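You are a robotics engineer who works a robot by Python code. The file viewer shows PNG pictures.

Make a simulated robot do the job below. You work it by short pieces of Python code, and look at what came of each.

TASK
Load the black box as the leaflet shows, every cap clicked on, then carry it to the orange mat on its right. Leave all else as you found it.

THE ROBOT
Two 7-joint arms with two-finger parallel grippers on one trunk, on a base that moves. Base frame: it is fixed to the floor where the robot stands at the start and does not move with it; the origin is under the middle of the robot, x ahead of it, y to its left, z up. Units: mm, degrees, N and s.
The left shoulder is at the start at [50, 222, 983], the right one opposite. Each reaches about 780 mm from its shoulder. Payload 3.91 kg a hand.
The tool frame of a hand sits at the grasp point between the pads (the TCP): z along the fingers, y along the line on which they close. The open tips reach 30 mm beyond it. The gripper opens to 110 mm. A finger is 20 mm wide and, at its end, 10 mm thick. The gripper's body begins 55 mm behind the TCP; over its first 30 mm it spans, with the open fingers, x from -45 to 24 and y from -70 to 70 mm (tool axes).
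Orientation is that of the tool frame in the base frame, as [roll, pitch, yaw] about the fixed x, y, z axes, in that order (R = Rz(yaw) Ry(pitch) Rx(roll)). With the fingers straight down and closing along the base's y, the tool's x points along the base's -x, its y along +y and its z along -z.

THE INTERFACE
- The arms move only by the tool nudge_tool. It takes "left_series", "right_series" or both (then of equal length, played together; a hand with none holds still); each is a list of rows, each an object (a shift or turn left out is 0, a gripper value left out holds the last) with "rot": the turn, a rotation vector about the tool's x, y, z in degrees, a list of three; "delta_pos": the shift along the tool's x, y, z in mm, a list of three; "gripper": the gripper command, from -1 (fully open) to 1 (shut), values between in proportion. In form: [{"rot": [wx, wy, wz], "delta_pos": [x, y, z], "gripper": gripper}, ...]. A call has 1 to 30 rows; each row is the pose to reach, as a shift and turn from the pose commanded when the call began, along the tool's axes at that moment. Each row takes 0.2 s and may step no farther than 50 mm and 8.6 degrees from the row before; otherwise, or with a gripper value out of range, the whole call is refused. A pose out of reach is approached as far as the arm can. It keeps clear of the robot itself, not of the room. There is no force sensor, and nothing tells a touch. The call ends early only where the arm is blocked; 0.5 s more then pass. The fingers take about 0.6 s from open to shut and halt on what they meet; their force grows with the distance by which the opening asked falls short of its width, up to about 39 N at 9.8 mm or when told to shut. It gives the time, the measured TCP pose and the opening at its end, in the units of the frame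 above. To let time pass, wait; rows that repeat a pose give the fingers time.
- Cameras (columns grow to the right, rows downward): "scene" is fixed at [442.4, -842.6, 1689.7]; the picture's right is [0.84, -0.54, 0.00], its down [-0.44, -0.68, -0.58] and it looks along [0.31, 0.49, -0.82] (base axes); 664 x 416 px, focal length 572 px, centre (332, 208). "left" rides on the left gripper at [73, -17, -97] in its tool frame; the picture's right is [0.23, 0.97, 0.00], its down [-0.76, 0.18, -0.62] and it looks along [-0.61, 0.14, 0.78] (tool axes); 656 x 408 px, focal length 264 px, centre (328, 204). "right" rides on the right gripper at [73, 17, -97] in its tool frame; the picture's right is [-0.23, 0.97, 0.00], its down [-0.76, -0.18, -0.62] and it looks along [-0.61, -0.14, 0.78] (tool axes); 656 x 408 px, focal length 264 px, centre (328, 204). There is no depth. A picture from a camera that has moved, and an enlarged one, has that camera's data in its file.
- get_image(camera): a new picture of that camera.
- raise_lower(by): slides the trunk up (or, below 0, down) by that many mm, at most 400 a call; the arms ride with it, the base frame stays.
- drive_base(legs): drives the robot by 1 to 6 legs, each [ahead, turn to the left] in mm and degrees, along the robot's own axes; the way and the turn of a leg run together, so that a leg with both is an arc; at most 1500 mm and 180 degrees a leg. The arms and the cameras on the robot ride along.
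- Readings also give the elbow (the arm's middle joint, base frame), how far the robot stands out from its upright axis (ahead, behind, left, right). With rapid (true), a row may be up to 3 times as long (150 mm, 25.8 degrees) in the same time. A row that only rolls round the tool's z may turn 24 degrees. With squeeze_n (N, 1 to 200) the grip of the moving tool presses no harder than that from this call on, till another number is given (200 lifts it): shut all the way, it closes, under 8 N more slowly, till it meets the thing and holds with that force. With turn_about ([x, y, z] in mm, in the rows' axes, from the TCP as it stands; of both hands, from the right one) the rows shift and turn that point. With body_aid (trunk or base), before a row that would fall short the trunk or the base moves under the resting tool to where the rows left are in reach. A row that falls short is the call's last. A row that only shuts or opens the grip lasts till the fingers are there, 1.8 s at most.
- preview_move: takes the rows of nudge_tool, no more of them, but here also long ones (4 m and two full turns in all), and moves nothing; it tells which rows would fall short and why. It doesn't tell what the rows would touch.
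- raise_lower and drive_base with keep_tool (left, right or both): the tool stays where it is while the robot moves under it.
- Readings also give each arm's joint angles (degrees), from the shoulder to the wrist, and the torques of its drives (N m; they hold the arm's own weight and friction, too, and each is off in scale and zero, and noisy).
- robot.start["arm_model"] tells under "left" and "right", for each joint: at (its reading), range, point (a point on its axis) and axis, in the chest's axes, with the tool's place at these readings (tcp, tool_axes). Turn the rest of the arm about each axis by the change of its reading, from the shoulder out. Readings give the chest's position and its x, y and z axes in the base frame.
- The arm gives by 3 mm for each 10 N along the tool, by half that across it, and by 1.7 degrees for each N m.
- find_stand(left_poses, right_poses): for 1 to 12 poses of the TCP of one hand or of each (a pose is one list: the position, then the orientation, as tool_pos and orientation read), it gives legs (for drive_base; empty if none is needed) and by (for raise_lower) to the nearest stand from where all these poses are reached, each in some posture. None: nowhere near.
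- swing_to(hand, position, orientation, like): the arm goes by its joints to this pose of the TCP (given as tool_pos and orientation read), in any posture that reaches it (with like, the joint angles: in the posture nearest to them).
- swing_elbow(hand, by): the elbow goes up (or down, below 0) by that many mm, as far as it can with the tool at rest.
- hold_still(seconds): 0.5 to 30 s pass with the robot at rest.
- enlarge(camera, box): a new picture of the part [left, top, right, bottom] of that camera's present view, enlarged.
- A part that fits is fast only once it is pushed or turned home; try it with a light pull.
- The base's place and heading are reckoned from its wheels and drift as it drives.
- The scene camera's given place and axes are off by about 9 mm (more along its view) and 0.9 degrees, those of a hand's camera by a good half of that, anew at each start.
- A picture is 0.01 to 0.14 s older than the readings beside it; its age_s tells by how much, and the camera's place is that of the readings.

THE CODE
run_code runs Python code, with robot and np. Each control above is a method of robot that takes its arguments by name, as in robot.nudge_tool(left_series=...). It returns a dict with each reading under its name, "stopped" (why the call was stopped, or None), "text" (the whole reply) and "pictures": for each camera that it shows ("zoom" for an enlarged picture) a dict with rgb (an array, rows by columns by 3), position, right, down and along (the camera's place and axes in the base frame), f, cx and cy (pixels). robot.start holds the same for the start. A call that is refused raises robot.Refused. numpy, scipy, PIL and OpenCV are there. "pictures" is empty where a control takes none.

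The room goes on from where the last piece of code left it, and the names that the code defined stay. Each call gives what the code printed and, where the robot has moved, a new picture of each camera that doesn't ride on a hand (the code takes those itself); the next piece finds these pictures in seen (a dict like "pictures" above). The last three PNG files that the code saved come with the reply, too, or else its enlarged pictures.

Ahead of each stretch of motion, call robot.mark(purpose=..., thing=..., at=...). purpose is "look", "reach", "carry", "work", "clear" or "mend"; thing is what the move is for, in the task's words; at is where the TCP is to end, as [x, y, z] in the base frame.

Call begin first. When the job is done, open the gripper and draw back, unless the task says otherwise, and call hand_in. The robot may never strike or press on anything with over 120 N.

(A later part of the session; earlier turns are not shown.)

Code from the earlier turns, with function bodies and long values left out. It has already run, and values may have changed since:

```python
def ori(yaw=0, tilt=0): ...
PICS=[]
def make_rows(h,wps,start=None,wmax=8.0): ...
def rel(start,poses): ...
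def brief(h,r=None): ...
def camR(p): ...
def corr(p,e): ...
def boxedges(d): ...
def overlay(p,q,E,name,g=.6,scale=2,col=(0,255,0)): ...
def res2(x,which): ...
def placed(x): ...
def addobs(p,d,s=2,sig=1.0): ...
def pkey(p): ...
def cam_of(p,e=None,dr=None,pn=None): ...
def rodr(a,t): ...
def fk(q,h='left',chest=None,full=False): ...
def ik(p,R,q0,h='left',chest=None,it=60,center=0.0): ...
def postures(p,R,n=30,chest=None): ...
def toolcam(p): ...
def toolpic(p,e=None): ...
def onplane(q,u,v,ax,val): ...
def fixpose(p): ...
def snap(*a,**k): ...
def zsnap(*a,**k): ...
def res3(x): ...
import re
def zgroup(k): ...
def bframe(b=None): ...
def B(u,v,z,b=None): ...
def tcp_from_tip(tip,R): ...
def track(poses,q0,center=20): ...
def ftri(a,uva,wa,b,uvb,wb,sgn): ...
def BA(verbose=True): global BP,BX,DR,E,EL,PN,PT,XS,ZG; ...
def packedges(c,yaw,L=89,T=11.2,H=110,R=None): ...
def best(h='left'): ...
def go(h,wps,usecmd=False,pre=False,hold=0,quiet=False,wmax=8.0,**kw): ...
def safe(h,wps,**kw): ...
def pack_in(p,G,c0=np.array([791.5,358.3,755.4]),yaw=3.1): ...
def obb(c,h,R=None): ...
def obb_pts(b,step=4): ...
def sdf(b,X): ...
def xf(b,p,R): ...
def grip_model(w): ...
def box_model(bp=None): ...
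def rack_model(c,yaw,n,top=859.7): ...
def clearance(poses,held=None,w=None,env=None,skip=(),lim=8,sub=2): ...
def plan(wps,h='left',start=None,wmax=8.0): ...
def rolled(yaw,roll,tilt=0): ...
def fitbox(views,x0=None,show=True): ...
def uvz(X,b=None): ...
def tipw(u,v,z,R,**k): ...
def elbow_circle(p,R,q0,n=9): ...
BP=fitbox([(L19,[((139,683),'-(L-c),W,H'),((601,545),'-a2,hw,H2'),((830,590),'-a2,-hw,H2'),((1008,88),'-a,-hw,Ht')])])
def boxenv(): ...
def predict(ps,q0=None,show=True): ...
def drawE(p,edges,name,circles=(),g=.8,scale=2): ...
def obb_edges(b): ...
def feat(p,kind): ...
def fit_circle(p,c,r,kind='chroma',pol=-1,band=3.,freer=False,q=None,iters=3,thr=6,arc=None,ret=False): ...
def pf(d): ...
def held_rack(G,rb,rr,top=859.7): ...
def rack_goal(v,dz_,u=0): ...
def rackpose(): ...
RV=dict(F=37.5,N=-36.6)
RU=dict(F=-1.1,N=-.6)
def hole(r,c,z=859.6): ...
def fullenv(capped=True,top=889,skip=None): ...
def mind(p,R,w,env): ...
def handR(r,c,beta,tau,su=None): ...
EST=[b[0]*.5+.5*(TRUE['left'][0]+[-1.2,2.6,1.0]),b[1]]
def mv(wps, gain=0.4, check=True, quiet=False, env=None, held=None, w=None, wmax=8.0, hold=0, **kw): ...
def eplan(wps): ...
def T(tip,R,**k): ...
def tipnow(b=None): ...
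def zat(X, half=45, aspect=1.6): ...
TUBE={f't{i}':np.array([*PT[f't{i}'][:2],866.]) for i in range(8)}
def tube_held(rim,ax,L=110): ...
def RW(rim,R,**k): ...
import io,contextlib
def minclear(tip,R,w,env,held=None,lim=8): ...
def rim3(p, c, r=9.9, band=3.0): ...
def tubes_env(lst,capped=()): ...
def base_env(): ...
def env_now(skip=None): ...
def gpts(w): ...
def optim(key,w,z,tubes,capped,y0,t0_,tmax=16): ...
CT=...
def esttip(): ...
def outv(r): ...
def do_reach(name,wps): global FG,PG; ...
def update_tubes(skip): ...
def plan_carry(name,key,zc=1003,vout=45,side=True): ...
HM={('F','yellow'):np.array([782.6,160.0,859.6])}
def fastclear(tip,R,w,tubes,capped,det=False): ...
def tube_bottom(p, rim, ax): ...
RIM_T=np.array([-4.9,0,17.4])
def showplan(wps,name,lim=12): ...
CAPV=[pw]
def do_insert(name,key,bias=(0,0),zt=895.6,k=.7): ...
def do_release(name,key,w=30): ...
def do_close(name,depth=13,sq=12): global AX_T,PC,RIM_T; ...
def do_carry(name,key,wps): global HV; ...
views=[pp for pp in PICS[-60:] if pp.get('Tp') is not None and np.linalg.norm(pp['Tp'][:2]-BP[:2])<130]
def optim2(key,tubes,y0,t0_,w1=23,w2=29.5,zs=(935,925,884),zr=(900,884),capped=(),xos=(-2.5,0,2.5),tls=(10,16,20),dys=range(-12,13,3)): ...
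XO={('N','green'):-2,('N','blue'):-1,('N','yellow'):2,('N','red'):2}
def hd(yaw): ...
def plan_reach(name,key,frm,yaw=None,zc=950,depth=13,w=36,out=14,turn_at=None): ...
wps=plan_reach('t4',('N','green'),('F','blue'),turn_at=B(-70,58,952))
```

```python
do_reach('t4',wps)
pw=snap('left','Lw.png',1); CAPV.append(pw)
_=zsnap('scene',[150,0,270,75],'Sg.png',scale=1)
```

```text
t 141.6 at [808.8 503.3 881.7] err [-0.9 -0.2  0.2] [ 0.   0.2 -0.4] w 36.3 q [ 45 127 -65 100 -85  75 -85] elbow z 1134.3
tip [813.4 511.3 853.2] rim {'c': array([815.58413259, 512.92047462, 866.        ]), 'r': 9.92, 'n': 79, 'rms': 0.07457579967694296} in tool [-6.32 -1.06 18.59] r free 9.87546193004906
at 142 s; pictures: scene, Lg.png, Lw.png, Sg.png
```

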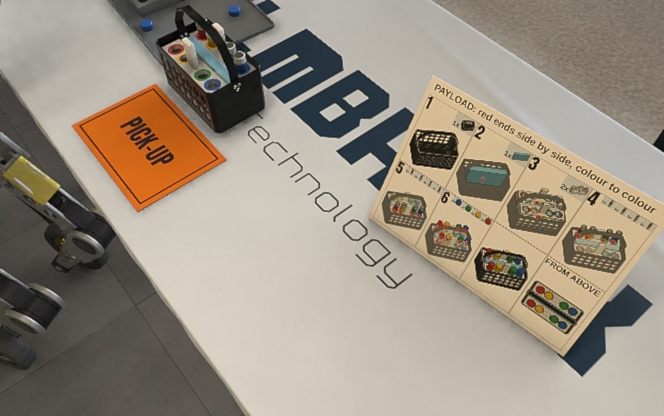

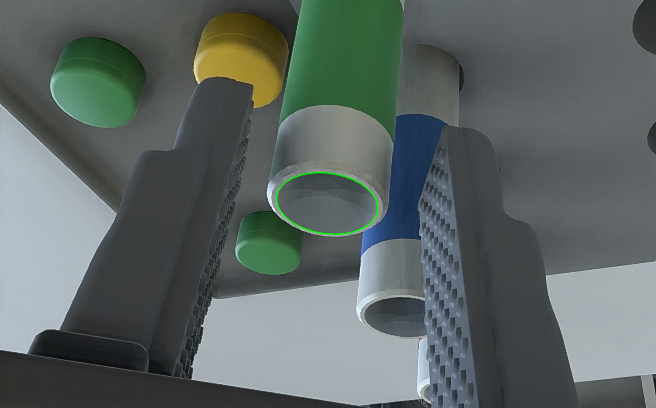

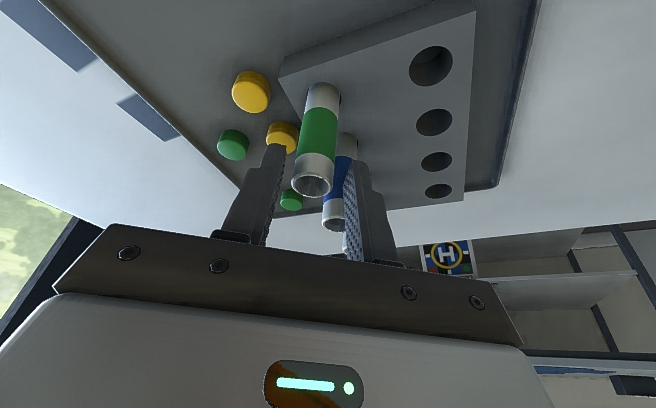

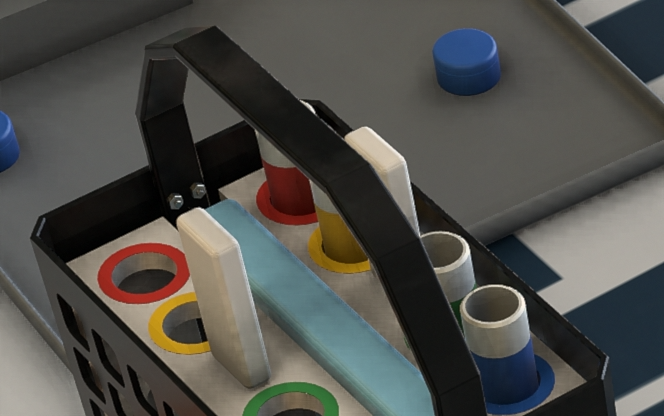

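```python
CAPV.append(zsnap('left',[190,50,350,150])); CAPV.append(zsnap('left',[190,115,350,215]))
do_close('t4')
def plan_near(name,key,zc=1002,vo=-66):
    H=HM.get(key,hole(*key)); r0=EST[0]+EST[1].apply(RIM_T); Rh=ori(*CT[key]); uh=uvz(H)
    wps=[RW([r0[0],r0[1],945],EST[1],v=35,r=25),RW([r0[0]-25,r0[1]-55,zc+3],EST[1],v=46,r=50)]
    if uh[0]>0: wps+=[RW(B(-120,vo,zc+3),Rh,v=46,r=50),RW(B(uh[0]-8,vo-2,zc-2),Rh,v=42,r=18)]
    else: wps+=[RW(B(-135,-52,zc+2),Rh,v=46,r=50)]
    wps+=[RW(B(uh[0],uh[1]-.5,zc-6),Rh,v=24 if uh[0]>0 else 34,r=7),RW([H[0],H[1],976],Rh,v=16)]
    showplan(wps,name); return wps
wps=plan_near('t4',('N','green'))
```

```text
t 143.5 w 23.1 None shift [ 0.8 -0.5 -0. ] rim [814.5 511.5 866. ] RIM_T [-4.59 -0.23 16.84] 62 EST-meas [ 0.7 -0.3  1. ]
every row is in reach
   own: end q [-36. 146.  32.  83. -57.  93. -42.] max err 0.0 min elbow z 1137.0 max j6 99
17 rows; near: [((4.2, 16), ('tip-', 'handle3')), ((6.2, 14), ('tube0', 'rackNtab')), ((6.2, 14), ('tube135', 'rackNtab')), ((7.9, 14), ('tube45', 'rackNtab')), ((9.5, 15), ('tube90', 'rackNtab')), ((9.7, 16), ('tip-', 'handle4'))]
[-380  108  887] [-380  108  920] [-371  102  954] [-345   87  984] [-312   65 1002] [-276   41 1005] [-240   17 1005] [-205   -8 1005] [-169  -32 1005] [-131  -54 1005] [ -92  -65 1004] [ -52  -67 1003] [ -13  -68 1001] [ 24 -62 999] [ 32 -42 997] [ 34 -35 984] [ 34 -35 976]
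[139 109  93] [144 103  91] [147  96  91] [147  87  96] [147  82  96] [147  82  94] [146  83  93]
at 144 s; pictures: scene, Lg.png
```

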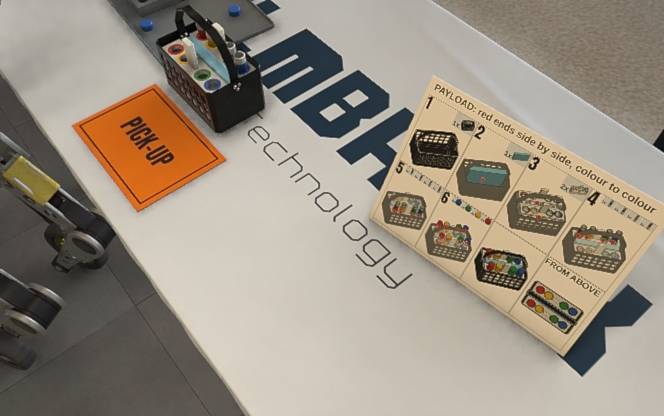

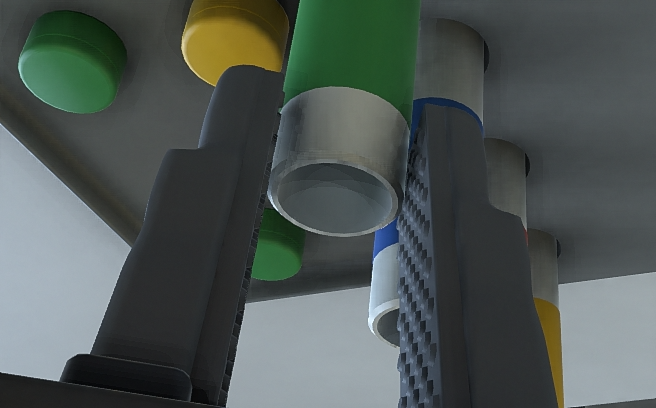

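```python
RIM_T=np.array([-5.5,-.2,17.7])
def plan_near(name,key,zc=1002,vo=-66):
    H=HM.get(key,hole(*key)); r0=EST[0]+EST[1].apply(RIM_T); Rh=ori(*CT[key]); uh=uvz(H)
    wps=[RW([r0[0],r0[1],945],EST[1],v=35,r=25),RW([r0[0]-25,r0[1]-55,zc+3],EST[1],v=46,r=50)]
    if uh[0]>0: wps+=[RW(B(-120,vo,zc+3),Rh,v=46,r=50),RW(B(uh[0]+1,vo-2,zc-2),Rh,v=40,r=16)]
    else: wps+=[RW(B(-135,-52,zc+2),Rh,v=46,r=50)]
    wps+=[RW(B(uh[0],uh[1]-1.5,zc-6),Rh,v=22 if uh[0]>0 else 34,r=7),RW([H[0]-.7,H[1],977],Rh,v=16)]
    showplan(wps,name); return wps
wps=plan_near('t4',('N','green'))
do_carry('t4',('N','green'),wps)
_=zsnap('scene',[150,0,270,75],'Sg.png',scale=2)
```

```text
every row is in reach
   own: end q [-36. 146.  33.  83. -57.  94. -41.] max err 0.0 min elbow z 1137.0 max j6 99
17 rows; near: [((6.2, 16), ('tip-', 'handle3')), ((8.3, 16), ('tube0', 'rackNtab')), ((8.3, 16), ('tube135', 'rackNtab')), ((9.7, 16), ('tube90', 'rackNtab')), ((10.8, 16), ('tip-', 'handle4'))]
[-381  108  887] [-381  108  920] [-371  102  955] [-344   86  986] [-310   64 1003] [-273   39 1005] [-237   14 1005] [-200  -11 1005] [-163  -36 1005] [-124  -57 1005] [ -86  -66 1004] [ -47  -67 1003] [  -9  -67 1001] [  29  -65 1000] [ 34 -45 997] [ 34 -36 985] [ 33 -36 977]
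[140 108  93] [144 102  91] [147  95  92] [147  86  97] [147  82  97] [146  82  95] [146  83  94]
t 147.3 at [714.8  76.2 990.6] err [ 2.2  1.  -1.5] [-0.1 -0.2  0.2] w 22.9 q [-39 143  38  83 -61  97 -40] elbow z 1194.7
ring (array([718.7,  83.9, 859.6]), 63) expected [718.9  84.4 859.6] rim [720.4  85.4 975.5] bottom [720.1  84.1 877.5] 50 EST rim [718.8  84.7 976.6]
    ('N', 'blue') [723.1  46.3 859.6] 64 [ 71.8 -34.8 859.6]
    ('N', 'red') [706.3 188.7 859.6] 65 [-71.6 -36.  859.6]
at 147 s; pictures: scene, Lh.png, Sg.png
```

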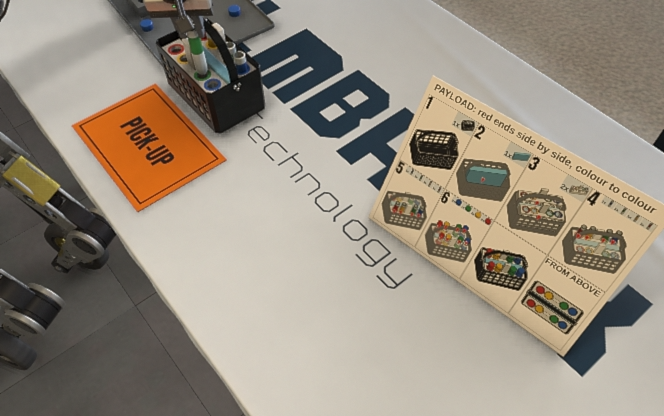

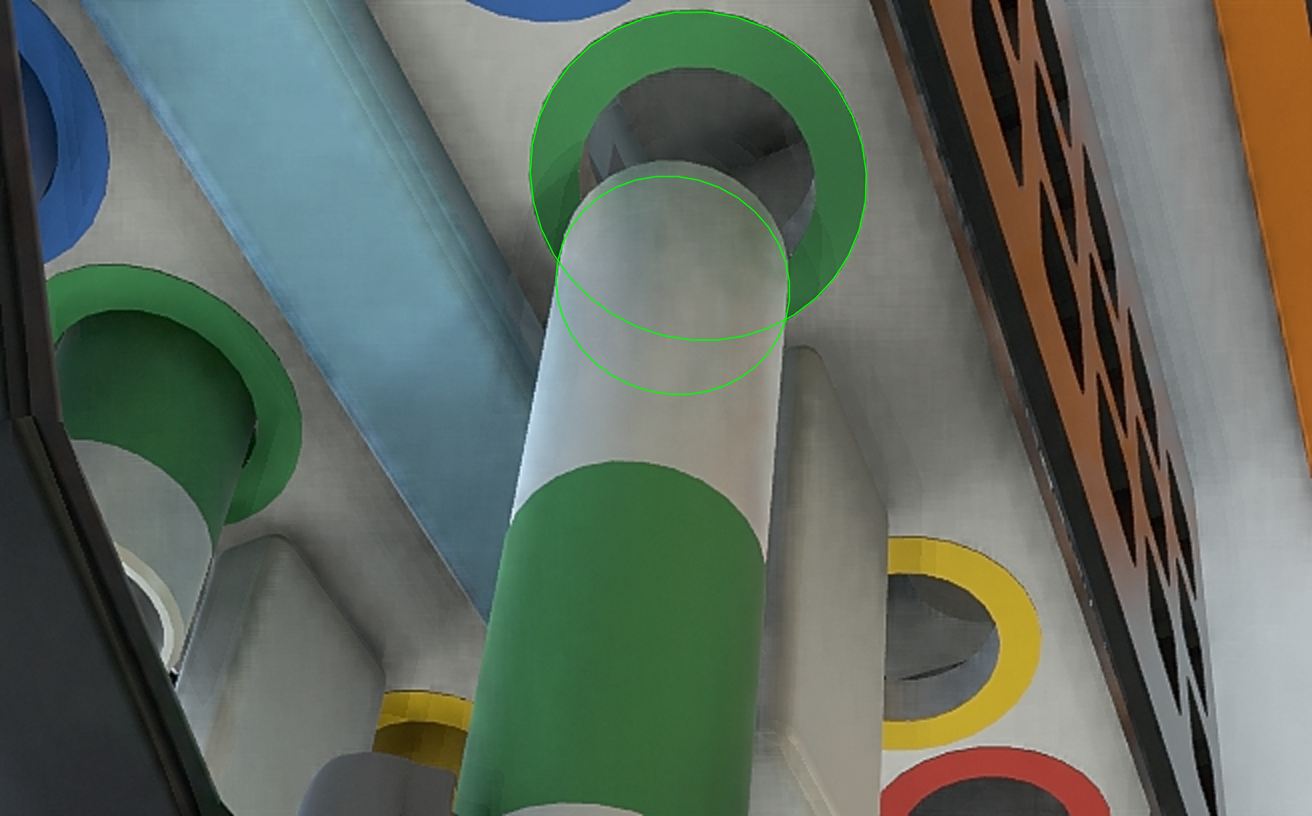

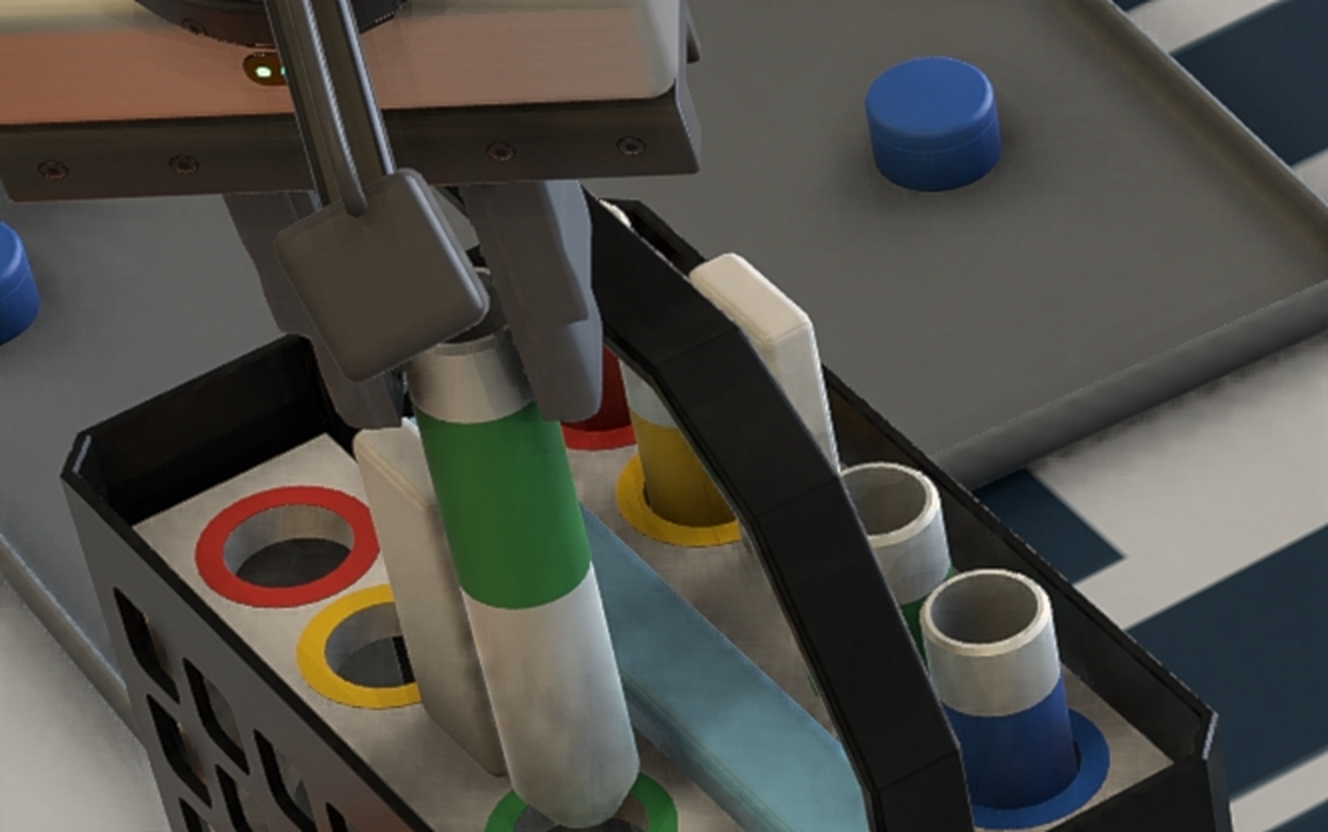

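```python
X=do_insert('t4',('N','green'),bias=(0,0.3),zt=896,k=.8)
_=zsnap('scene',[150,0,270,75],'Sg.png',scale=1)
```

```text
t 148.7 at [712.2  75.4 913.2] err [0.1 0.2 2. ] [-0.  -0.2  0.1] w 22.9 q [-46 139  39  90 -67  89 -33] elbow z 1158.2
corr [-1.5 -0.8] rim [717.8  84.5 898.1] seen (array([717.6,  84.4, 898.1]), 69) ring (array([718.9,  84.9, 859.6]), 65)
at 149 s; pictures: scene, Li.png, Sg.png
```

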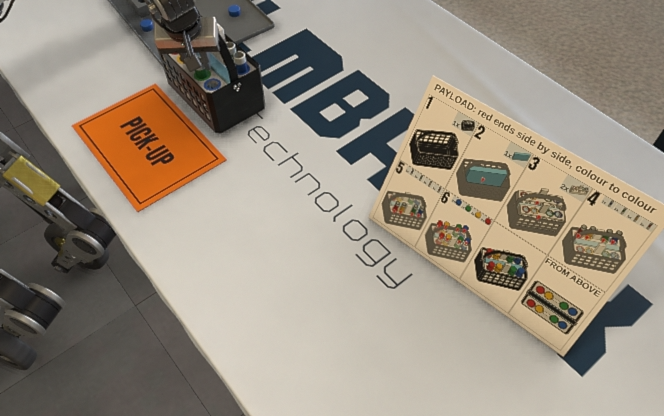

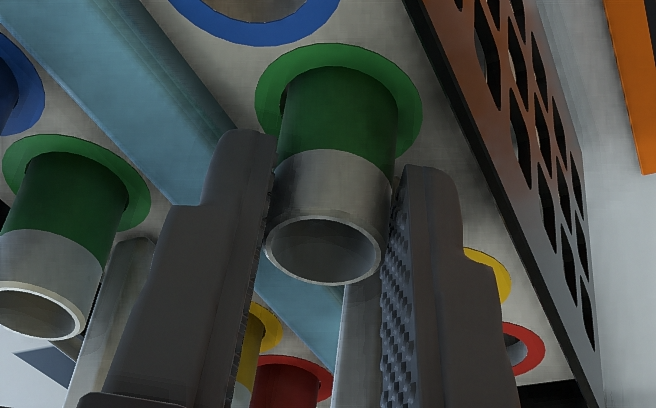

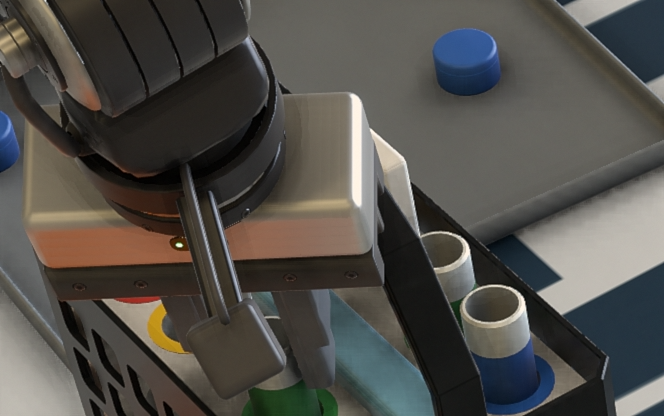

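```python
do_release('t4',('N','green'),w=29.5)
wps=plan_reach('t5',('N','blue'),('N','green'),zc=952,out=16,turn_at=B(-125,-48,962))
```

```text
grip left w 29.3 pos [711.6, 75.2, 911.7] None
released: rim (array([718.7,  85.1, 896.5]), 90) ring (array([718.7,  84.3, 859.6]), 66)
   own: end q [ 76. 131. -80.  84. -72.  77. -34.] max err 0.0 min elbow z 1057.0 max j6 115
20 rows; near: [((5.1, 0), ('tip+', 'rackNtab')), ((6.9, 19), ('tip-', 't6_0'))]
every row is in reach
[717.  83. 898.] [709.  82. 927.] [700.  95. 953.] [696. 140. 956.] [693. 186. 959.] [692. 232. 960.] [698. 265. 958.] [709. 294. 954.] [720. 324. 950.] [732. 353. 946.] [744. 382. 942.] [756. 411. 938.] [768. 441. 934.] [780. 470. 930.] [792. 500. 926.] [805. 529. 922.] [813. 551. 910.] [814. 559. 883.] [814. 559. 863.] [814. 559. 853.]
at 149 s; pictures: scene, Li.png
```

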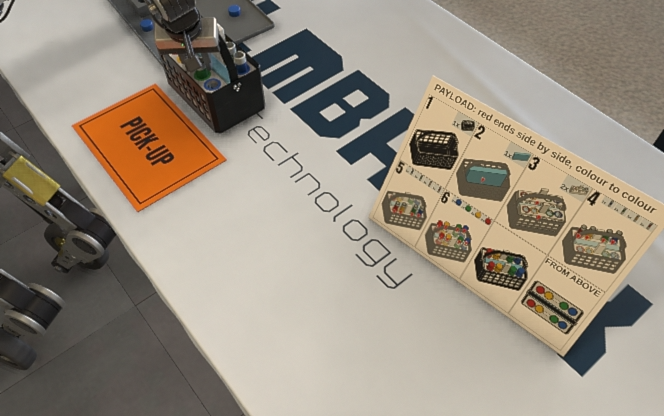

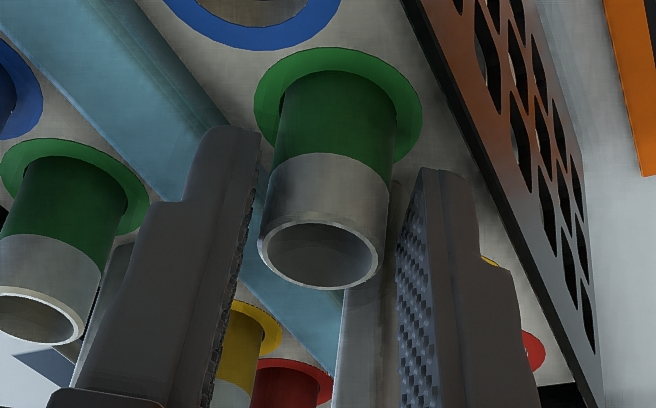

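```python
do_reach('t5',wps)
pw=snap('left','Lw.png',1); CAPV.append(pw)
_=zsnap('scene',[150,0,270,75],'Sg.png',scale=1)
```

```text
t 153.7 at [809.3 564.4 881.3] err [ 1.8 -0.5 -0.5] [-0.2  0.  -0.2] w 36.1 q [ 67 132 -80  84 -64  71 -37] elbow z 1085.5
tip [815.4 558.8 852.5] rim {'c': array([814.08802569, 559.54070523, 866.        ]), 'r': 9.92, 'n': 66, 'rms': 0.08157289278203425} in tool [ 2.3   0.38 16.59] r free 9.865138038765728
at 154 s; pictures: scene, Lg.png, Lw.png, Sg.png
```

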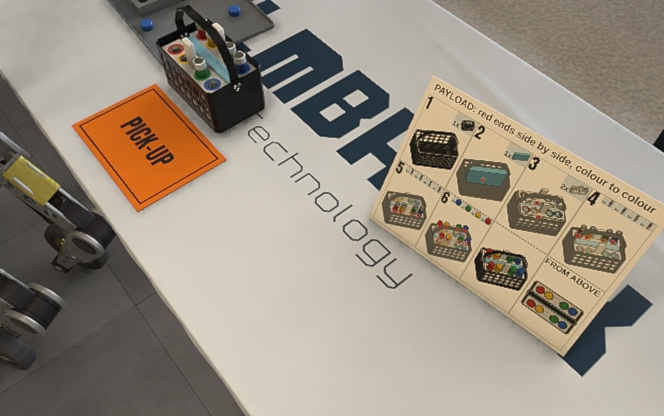

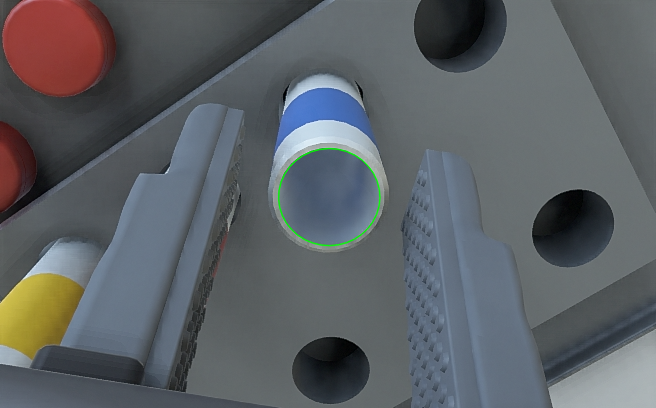

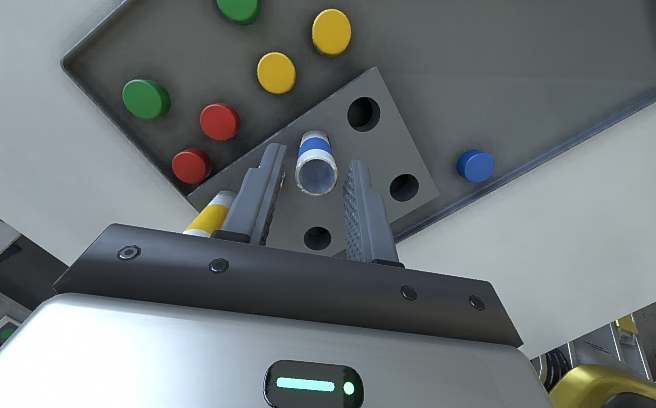

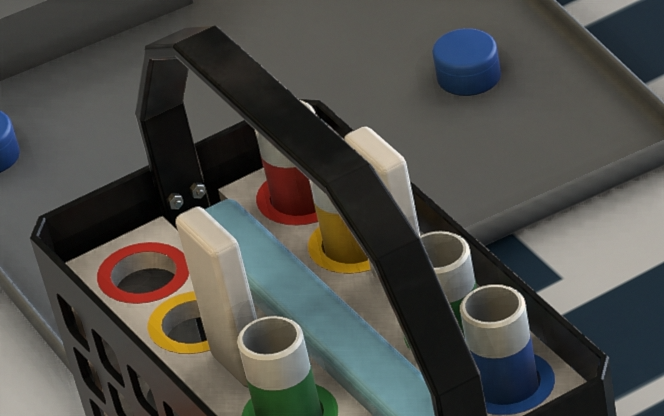

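```python
CAPV.append(zsnap('left',[110,70,300,190])); CAPV.append(zsnap('left',[200,0,370,106])); CAPV.append(zsnap('left',[420,125,540,200]))
do_close('t5',depth=12)
wps=plan_near('t5',('N','blue'),vo=-68)
```

```text
t 155.0 w 23.2 None shift [-0.4 -0.4  1.5] rim [814.2 560.1 866. ] RIM_T [ 2.89 -0.06 17.92] 34 EST-meas [-0.7 -0.9  0.8]
every row is in reach
   own: end q [-21. 145.  17.  96. -49.  62.  35.] max err 0.0 min elbow z 1094.0 max j6 85
19 rows; near: [((10.6, 18), ('tip-', 'handle4')), ((11.4, 15), ('tube135', 'tubeNgreen0')), ((11.4, 15), ('tube135', 'tubeNgreen30')), ((11.4, 15), ('tube90', 'tubeNgreen0')), ((11.4, 15), ('tube90', 'tubeNgreen30'))]
[-428  111  887] [-428  111  921] [-418  105  956] [-390   89  986] [-355   68 1003] [-317   46 1005] [-278   24 1005] [-240    1 1005] [-201  -21 1005] [-162  -43 1005] [-122  -61 1005] [ -83  -68 1004] [ -44  -69 1003] [  -6  -69 1002] [  33  -70 1001] [  69  -65 1000] [ 72 -45 997] [ 72 -36 985] [ 72 -36 977]
[140 116  66] [143 111  64] [146 105  63] [147  98  64] [146  95  64] [145  95  63] [145  96  62]
at 155 s; pictures: scene, Lg.png
```

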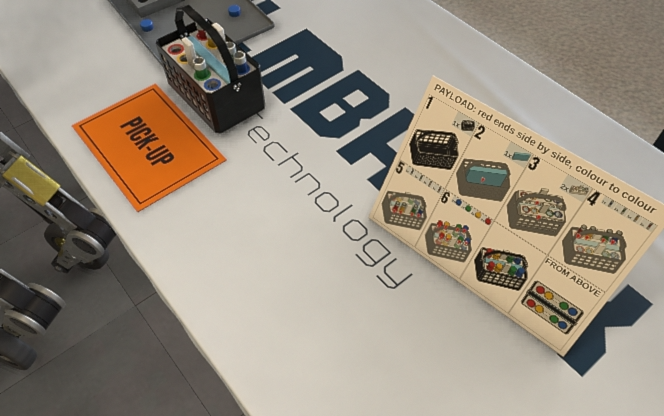

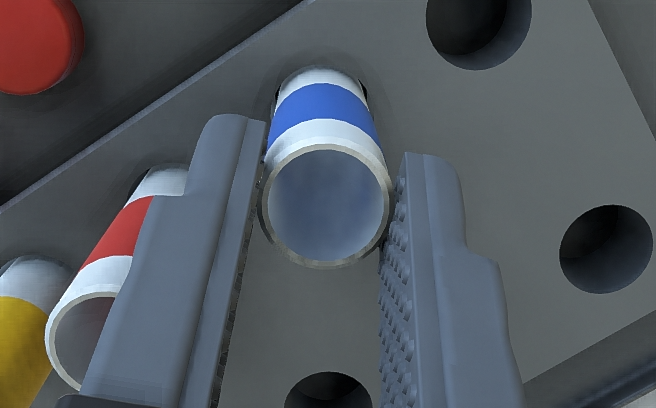

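```python
do_carry('t5',('N','blue'),wps)
_=zsnap('scene',[150,0,270,75],'Sg.png',scale=1)
```

```text
t 159.1 at [717.6  49.7 990.6] err [ 0.9 -1.7 -2.9] [-0.2  0.1  0.2] w 23.1 q [-27 135  31  96 -62  70  42] elbow z 1197.0
ring (array([723.8,  46.7, 859.6]), 58) expected [723.1  46.3 859.6] rim [723.3  44.5 974.2] bottom [723.2  44.3 876.2] 50 EST rim [722.7  45.8 976.1]
    ('N', 'red') [707.1 188.7 859.6] 78 [-71.5 -35.2 859.6]
at 159 s; pictures: scene, Lh.png, Sg.png
```

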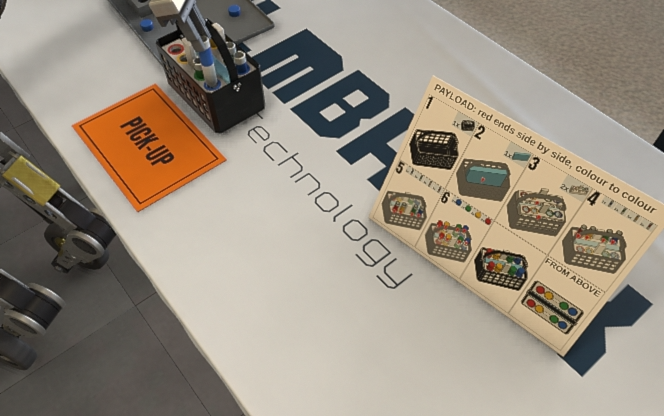

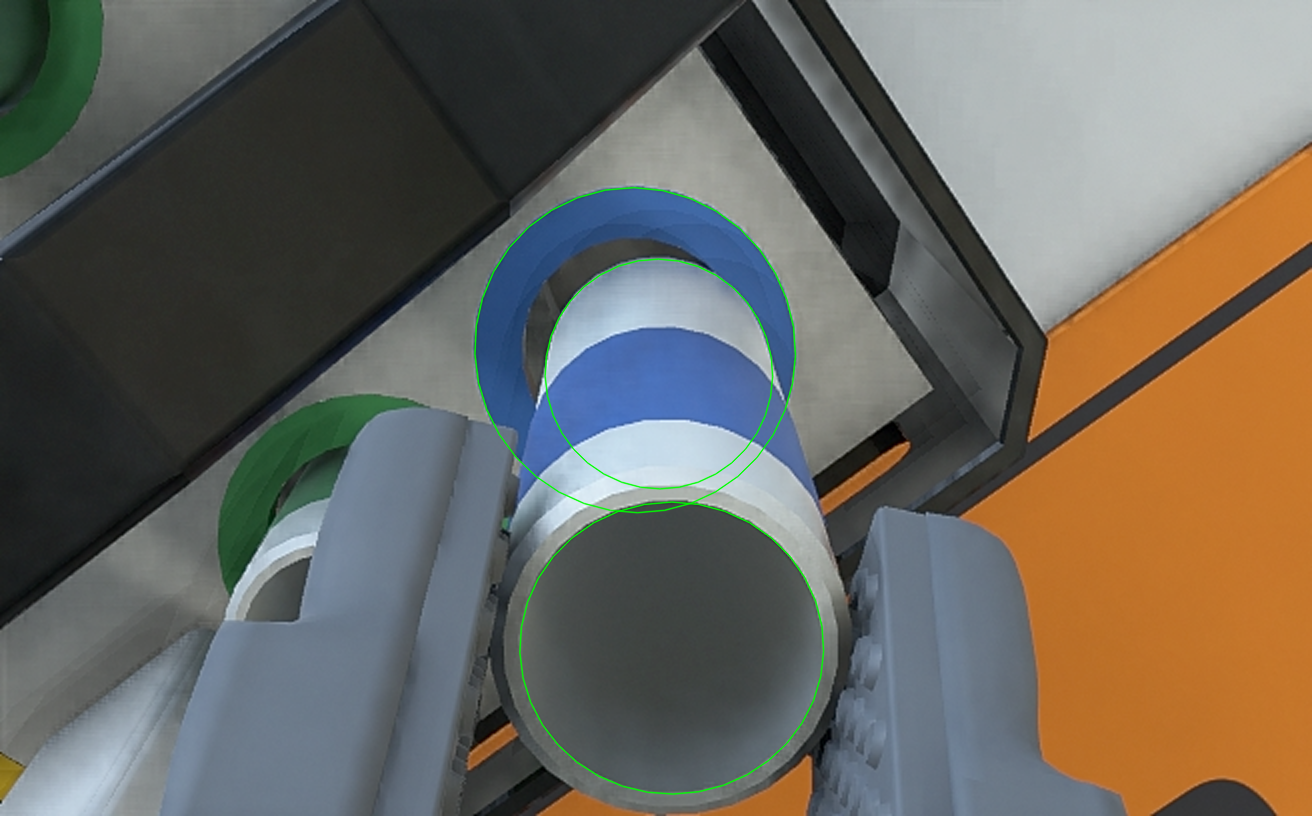

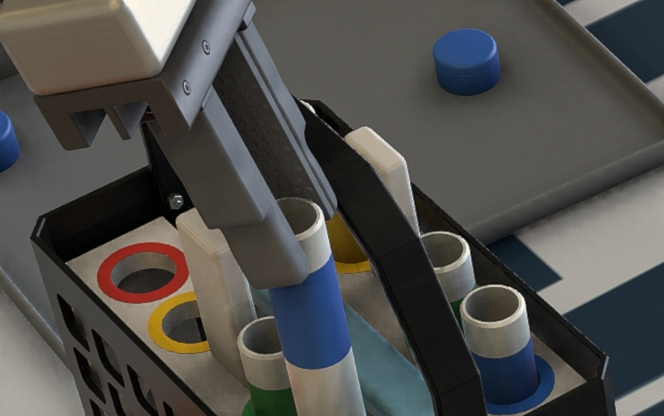

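```python
X=do_insert('t5',('N','blue'),bias=(0,0),zt=895.7,k=.55)
_=zsnap('scene',[150,0,270,75],'Sg.png',scale=1)
```

```text
t 160.4 at [719.9  52.8 913.4] err [2.6 0.7 1.3] [-0.2 -0.2  0.1] w 23.2 q [-33 132  27 102 -70  60  48] elbow z 1176.6
corr [0.6 2.3] rim [725.7  47.7 897. ] seen (array([725.8,  47.6, 897. ]), 35) ring (array([724.5,  47.6, 859.6]), 24)
at 160 s; pictures: scene, Li.png, Sg.png
```

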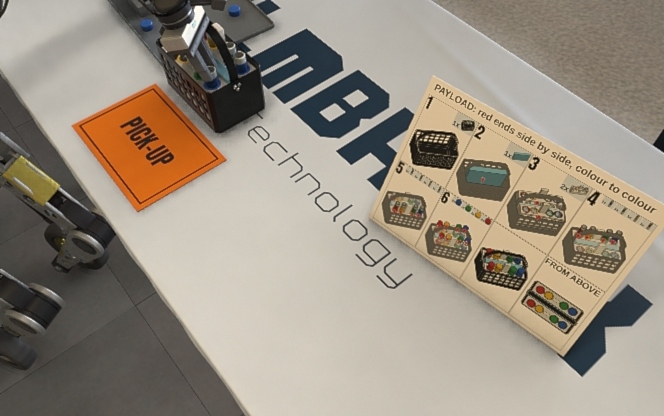

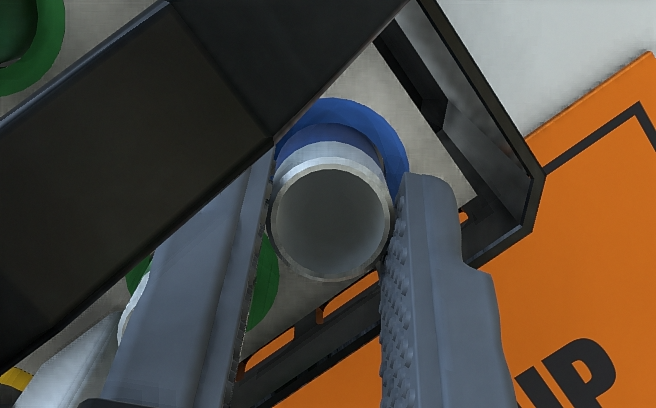

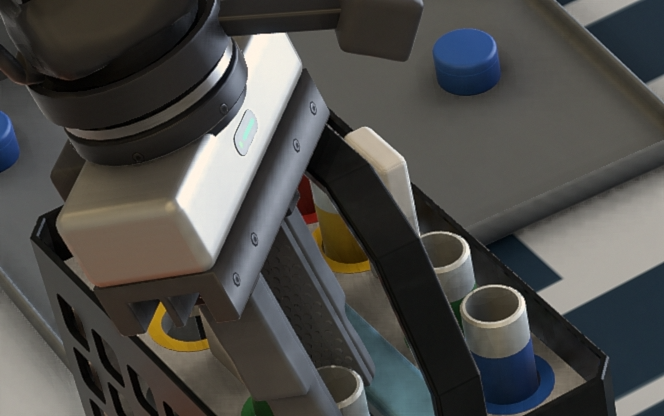

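```python
b=best(); t=tipnow(b); print(t)
for w in (23,28,29.5): print(w,fastclear(t,b[1],w,[('N','green')],[],True), fastclear(t+[-1.5,-1,0],b[1],w,[('N','green')],[],True))
for z in (900,910,925): print(z,fastclear(np.r_[t[:2],z],b[1],29,[('N','green')],[],True))
```

```text
[726.12060758  47.18076305 884.64573057]
23 [('handle3', 2.4), (('N', 'green'), 4.2), ('handle4', 7.4), ('side-1', 11.6)] [('handle3', 3.1), (('N', 'green'), 4.0), ('handle4', 8.8), ('side-1', 10.4)]
28 [('handle3', 2.4), (('N', 'green'), 4.2), ('handle4', 6.5), ('side-1', 10.2)] [('handle3', 3.1), (('N', 'green'), 3.7), ('handle4', 7.5), ('side-1', 9.2)]
29.5 [('handle3', 2.4), (('N', 'green'), 4.1), ('handle4', 6.4), ('side-1', 9.8)] [('handle3', 3.1), (('N', 'green'), 3.7), ('handle4', 7.2), ('side-1', 8.9)]
900 [('handle3', 4.0), ('handle4', 4.9), (('N', 'green'), 8.5), ('handle5', 18.8)]
910 [('handle3', 2.1), ('handle4', 2.5), (('N', 'green'), 13.7), ('handle5', 16.0)]
925 [('handle4', -0.5), ('handle3', 0.2), ('handle5', 11.8), ('rackNtab', 33.8)]
at 160 s; pictures: none, as the robot has not moved
```

```python
do_release('t5',('N','blue'),w=29)
TUBE['t7']=np.array([808.4,653.4,866]); TUBE['t6']=np.array([810.8,606.8,866])
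wps=plan_reach('t7',('N','yellow'),('N','blue'),zc=950,out=20,turn_at=B(-125,-48,962))
wps[0]['p']+=[-1.2,0,0]
ps=eplan(wps); _=clearance([(p_+[2,.5,0],R_,g_) for p_,R_,g_ in ps[:6]],env=env_now(),lim=7,skip=[('tip','tubeNblue')],sub=4)
```

```text
grip left w 29.3 pos [718.4, 53.1, 911.7] None
released: rim (array([723.6,  48.3, 896.5]), 42) ring (array([723.4,  47.8, 859.6]), 40)
   own: end q [ 85. 130. -81.  63. -74.  87. -58.] max err 0.0 min elbow z 1031.0 max j6 94
20 rows; near: [((6.5, 0), ('fin-', 'handle3')), ((6.7, 0), ('tip-', 'tubeNgreen120')), ((6.7, 0), ('tip-', 'tubeNgreen150'))]
every row is in reach
[724.  47. 898.] [715.  46. 926.] [703.  56. 951.] [700. 100. 953.] [696. 144. 956.] [693. 188. 959.] [691. 233. 960.] [699. 276. 958.] [711. 318. 954.] [724. 361. 949.] [736. 403. 945.] [749. 445. 941.] [761. 488. 936.] [773. 530. 932.] [786. 572. 928.] [798. 615. 923.] [807. 648. 908.] [807. 654. 882.] [807. 655. 863.] [807. 655. 853.]
6 rows; near: [((5.4, 0), ('fin-', 'handle3')), ((6.1, 0), ('fin-', 'handle4'))]
at 161 s; pictures: scene, Li.png
```

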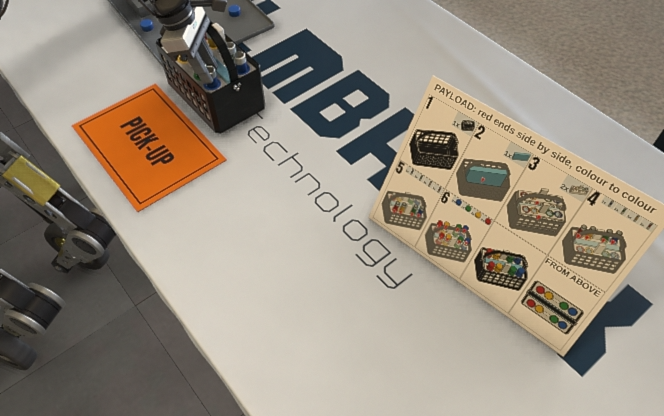

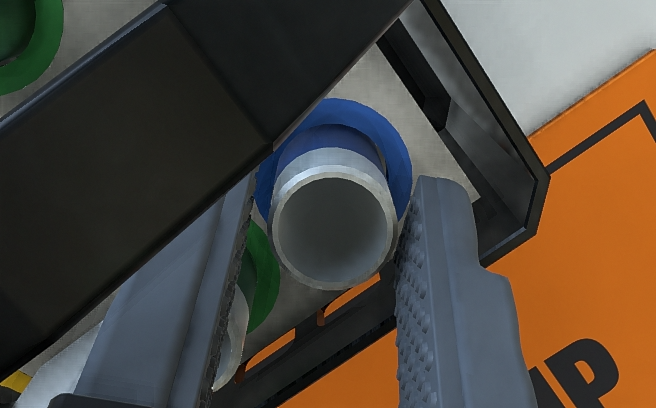

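```python
do_reach('t7',wps)
pw=snap('left','Lw.png',1); CAPV.append(pw)
_=zsnap('scene',[150,0,270,75],'Sg.png',scale=1)
```

```text
left hand would fall short: row 13, 14, 15, 16, 17 (row 13: joint 1, 6 at its end (1 is at the shoulder); short by 22.0 mm and 0.0 degrees; another posture of the arm reaches the last pose; with body_aid the robot looks for a place from which the rows are in reach)
Traceback (most recent call last):
  File "code133", line 1, in <module>
    do_reach('t7',wps)
    ~~~~~~~~^^^^^^^^^^
  File "code98", line 5, in do_reach
    b=mv(wps,gain=.3)
  File "code81", line 10, in mv
    if 'every row is in reach' not in r['text']: print(r['text']); raise RuntimeError('not in reach')
                                                                   ^^^^^^^^^^^^^^^^^^^^^^^^^^^^^^^^^^
RuntimeError: not in reach
at 161 s; pictures: scene
```

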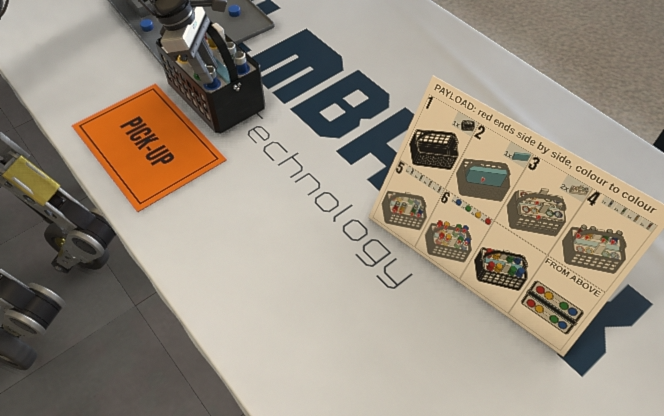

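```python
def pv(wps):
    st,ps=make_rows('left',wps,(EST[0],EST[1])); t=robot.preview_move(left_series=rel(st,ps[:30]))['text']; return 'ok' if 'every row is in reach' in t else t[:90]
tr=predict(eplan(wps))
for qq,e in tr: print(qq.round(),end=' ')
print()
import copy
def variant(zc,ta,dx=0):
    with contextlib.redirect_stdout(io.StringIO()):
        w_=plan_reach('t7',('N','yellow'),('N','blue'),zc=zc,out=20,turn_at=ta)
    w_[0]['p']+=[-1.2+dx,0,0]; return w_
for zc,ta in [(950,B(-125,-48,962)),(945,B(-125,-48,945)),(945,B(-125,-42,948)),(955,B(-60,-45,985)),(975,B(0,-20,985))]:
    print(zc,np.round(uvz(ta)),[pv(variant(zc,ta,dx)) for dx in (-1,0,1)])
```

```text
own: end q [ 85. 130. -81.  63. -74.  87. -58.] max err 0.0 min elbow z 1031.0 max j6 94
[-32. 133.  28. 102. -68.  62.  47.] [-29. 134.  30. 101. -66.  66.  46.] [-25. 133.  30. 103. -64.  69.  46.] [-15. 126.  26. 110. -67.  73.  47.] [ -4. 117.  20. 116. -71.  80.  46.] [ 13. 106.  11. 120. -75.  91.  45.] [ 44. 107. -17. 123. -74.  94.  40.] [ 57. 117. -33. 124. -70.  89.  29.] [ 63. 124. -43. 122. -69.  87.  19.] [ 68. 130. -50. 119. -69.  86.   8.] [ 71. 133. -56. 114. -69.  86.  -1.] [ 74. 136. -60. 109. -69.  87. -11.] [ 76. 137. -63. 102. -70.  88. -20.] [ 77. 137. -66.  93. -71.  89. -29.] [ 77. 135. -68.  83. -71.  91. -38.] [ 77. 132. -68.  71. -72.  92. -48.] [ 78. 130. -71.  61. -73.  93. -56.] [ 81. 130. -76.  62. -73.  90. -58.] [ 84. 130. -79.  63. -74.  88. -58.] [ 85. 130. -81.  63. -74.  87. -58.] 
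950 [-125.  -48.  962.] ['left hand would fall short: row 13, 14, 15, 16, 17 (row 13: joint 1, 6 at its end (1 is at', 'left hand would fall short: row 13, 14, 15, 16, 17 (row 13: joint 1, 6 at its end (1 is at', 'ok']
945 [-125.  -48.  945.] ['left hand would fall short: row 15, 16, 17 (row 15: joint 1, 6 at its end (1 is at the sho', 'left hand would fall short: row 15, 16, 17 (row 15: joint 1, 6 at its end (1 is at the sho', 'left hand would fall short: row 15, 16, 17 (row 15: joint 1, 6 at its end (1 is at the sho']
945 [-125.  -42.  948.] ['left hand would fall short: row 14, 15, 16, 17 (row 14: joint 1, 6 at its end (1 is at the', 'left hand would fall short: row 14, 15, 16, 17 (row 14: joint 1, 6 at its end (1 is at the', 'ok']
955 [-60. -45. 985.] ['left hand would fall short: row 12, 13, 14, 15, 16, 17 (row 12: joint 1, 6 at its end (1 i', 'left hand would fall short: row 12, 13, 14, 15, 16, 17 (row 12: joint 1, 6 at its end (1 i', 'left hand would fall short: row 12, 13, 14, 15, 16, 17 (row 12: joint 1, 6 at its end (1 i']
975 [ -0. -20. 985.] ['left hand would fall short: row 14, 15, 16, 17 (row 14: joint 1, 6 at its end (1 is at the', 'left hand would fall short: row 14, 15, 16, 17 (row 14: joint 1, 6 at its end (1 is at the', 'left hand would fall short: row 14, 15, 16, 17 (row 14: joint 1, 6 at its end (1 is at the']
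at 161 s; pictures: scene
```

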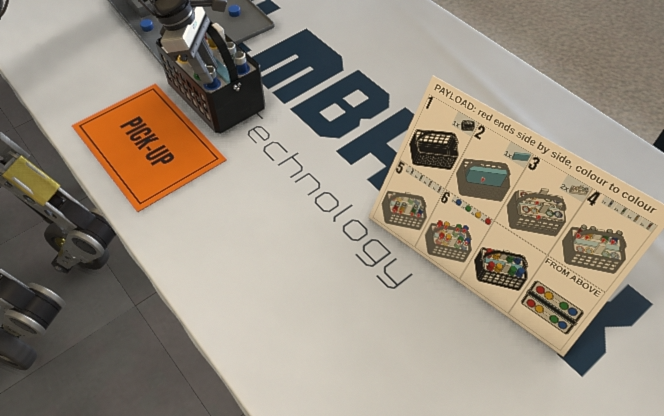

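```python
def variant2(pts,v=46,dx=0,Rm=None):
    key=('N','yellow'); Rg=ori(*CT[key]); c=TUBE['t7']+hd(CT[key][0])*2; t=esttip(); R0=EST[1]; o=outv('N')
    w_=[T([t[0]-1.2+dx,t[1],904],R0,v=25,r=6),T(np.r_[t[:2],950]+o*18,R0,v=32,r=12)]
    for P in pts: w_.append(T(P,Rm or R0,v=v,r=40))
    w_+=[T([c[0],c[1]-10,920],Rg,w=36,v=v,r=30),T([c[0],c[1],888],Rg,v=32,r=15),T([c[0],c[1],853],Rg,v=20)]
    return w_
tests={'slow':([B(-125,-48,962)],30,None),'far':([B(55,-45,990),B(-20,45,990)],46,None),'far2':([B(55,-45,990),B(0,30,990),B(-200,70,960)],46,None),
 'upright':([B(-125,-48,962)],46,ori(135,0)),'lean':([B(-125,-50,962)],46,ori(135,10)),'early':([B(-110,-45,975),B(-200,40,960)],46,None)}
for k,(pts,v,Rm) in tests.items():
    print(k,len(eplan(variant2(pts,v,0,Rm))),[pv(variant2(pts,v,dx,Rm))[:40] for dx in (-1.5,-.7,0,.7,1.5)]); predict(eplan(variant2(pts,v,0,Rm)))
```

```text
slow 27 ['left hand would fall short: row 18, 19, ', 'left hand would fall short: row 18, 19, ', 'left hand would fall short: row 18, 19, ', 'left hand would fall short: row 18, 19, ', 'left hand would fall short: row 18, 19, ']
   own: end q [ 86. 130. -81.  63. -75.  87. -58.] max err 0.0 min elbow z 1029.0 max j6 100
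far 21 ['left hand would fall short: row 15, 16, ', 'left hand would fall short: row 15, 16, ', 'left hand would fall short: row 15, 16, ', 'left hand would fall short: row 16, 17, ', 'left hand would fall short: row 16, 17, ']
   own: end q [ -60.   55.  108.   63. -111.  109.  -59.] max err 6.1 min elbow z 941.0 max j6 115
far2 21 ['left hand would fall short: row 16, 17, ', 'left hand would fall short: row 16, 17, ', 'left hand would fall short: row 16, 17, ', 'left hand would fall short: row 16, 17, ', 'left hand would fall short: row 16, 17, ']
   own: end q [ -60.   55.  108.   63. -111.  109.  -59.] max err 6.0 min elbow z 941.0 max j6 115
upright 20 ['ok', 'ok', 'ok', 'ok', 'ok']
   own: end q [ 85. 130. -81.  63. -75.  87. -58.] max err 0.0 min elbow z 1030.0 max j6 106
lean 20 ['ok', 'ok', 'ok', 'ok', 'ok']
   own: end q [ 86. 130. -81.  63. -75.  87. -58.] max err 0.0 min elbow z 1029.0 max j6 115
early 20 ['left hand would fall short: row 14, 15, ', 'left hand would fall short: row 14, 15, ', 'left hand would fall short: row 14, 15, ', 'left hand would fall short: row 14, 15, ', 'left hand would fall short: row 14, 15, ']
   own: end q [ 84. 130. -81.  63. -73.  86. -58.] max err 0.0 min elbow z 1034.0 max j6 98
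at 161 s; pictures: scene
```

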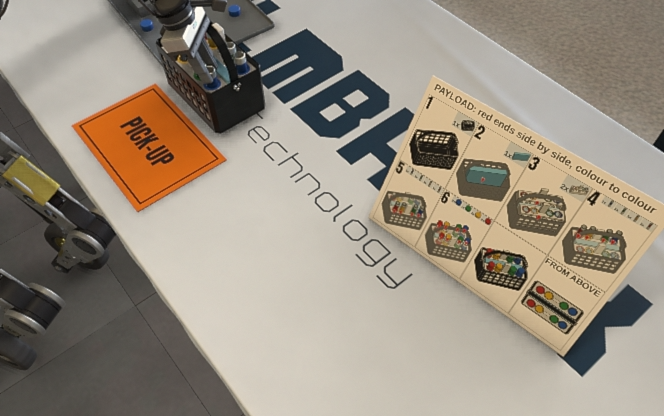

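```python
for tl in (-10,-5,0,5,10):
    w_=variant2([B(-125,-49,962)],46,0,ori(135,tl)); tr=predict(eplan(w_),show=False)
    print(tl,pv(w_)[:50],'min j2',min(q[1] for q,e in tr).round(),'max j6',max(q[5] for q,e in tr).round())
wps=variant2([B(-125,-49,962)],46,0,ori(135,4)); _=clearance(eplan(wps),env=env_now(),lim=9,skip=[('tip','tubeNblue'),('tip','t7')],sub=3)
```

```text
-10 left hand would fall short: row 9, 10, 11, 12, 13, min j2 97.0 max j6 107.0
-5 ok min j2 100.0 max j6 107.0
0 ok min j2 105.0 max j6 107.0
5 ok min j2 104.0 max j6 110.0
10 ok min j2 102.0 max j6 115.0
20 rows; near: [((6.1, 0), ('tip-', 'tubeNgreen120')), ((6.1, 0), ('tip-', 'tubeNgreen150')), ((7.3, 0), ('fin-', 'handle3')), ((7.9, 0), ('fin-', 'handle4')), ((8.0, 0), ('tip-', 'tubeNgreen90'))]
at 161 s; pictures: scene
```

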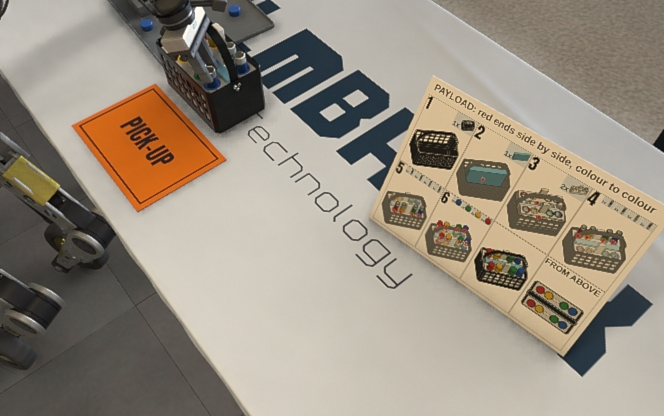

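```python
do_reach('t7',wps)
pw=snap('left','Lw.png',1); CAPV.append(pw)
_=zsnap('scene',[150,0,270,75],'Sg.png',scale=1)
```

```text
t 165.8 at [800.4 662.3 885. ] err [-0.4  0.6  3.5] [-0.2  0.1 -0.1] w 35.7 q [ 83 131 -81  63 -72  86 -59] elbow z 1036.9
tip [806.6 655.4 856.5] rim {'c': array([809.13362287, 653.56509943, 866.        ]), 'r': 9.92, 'n': 77, 'rms': 0.0510426075387521} in tool [ 5.84 -0.58 21.92] r free 9.898055051643384
at 166 s; pictures: scene, Lg.png, Lw.png, Sg.png
```

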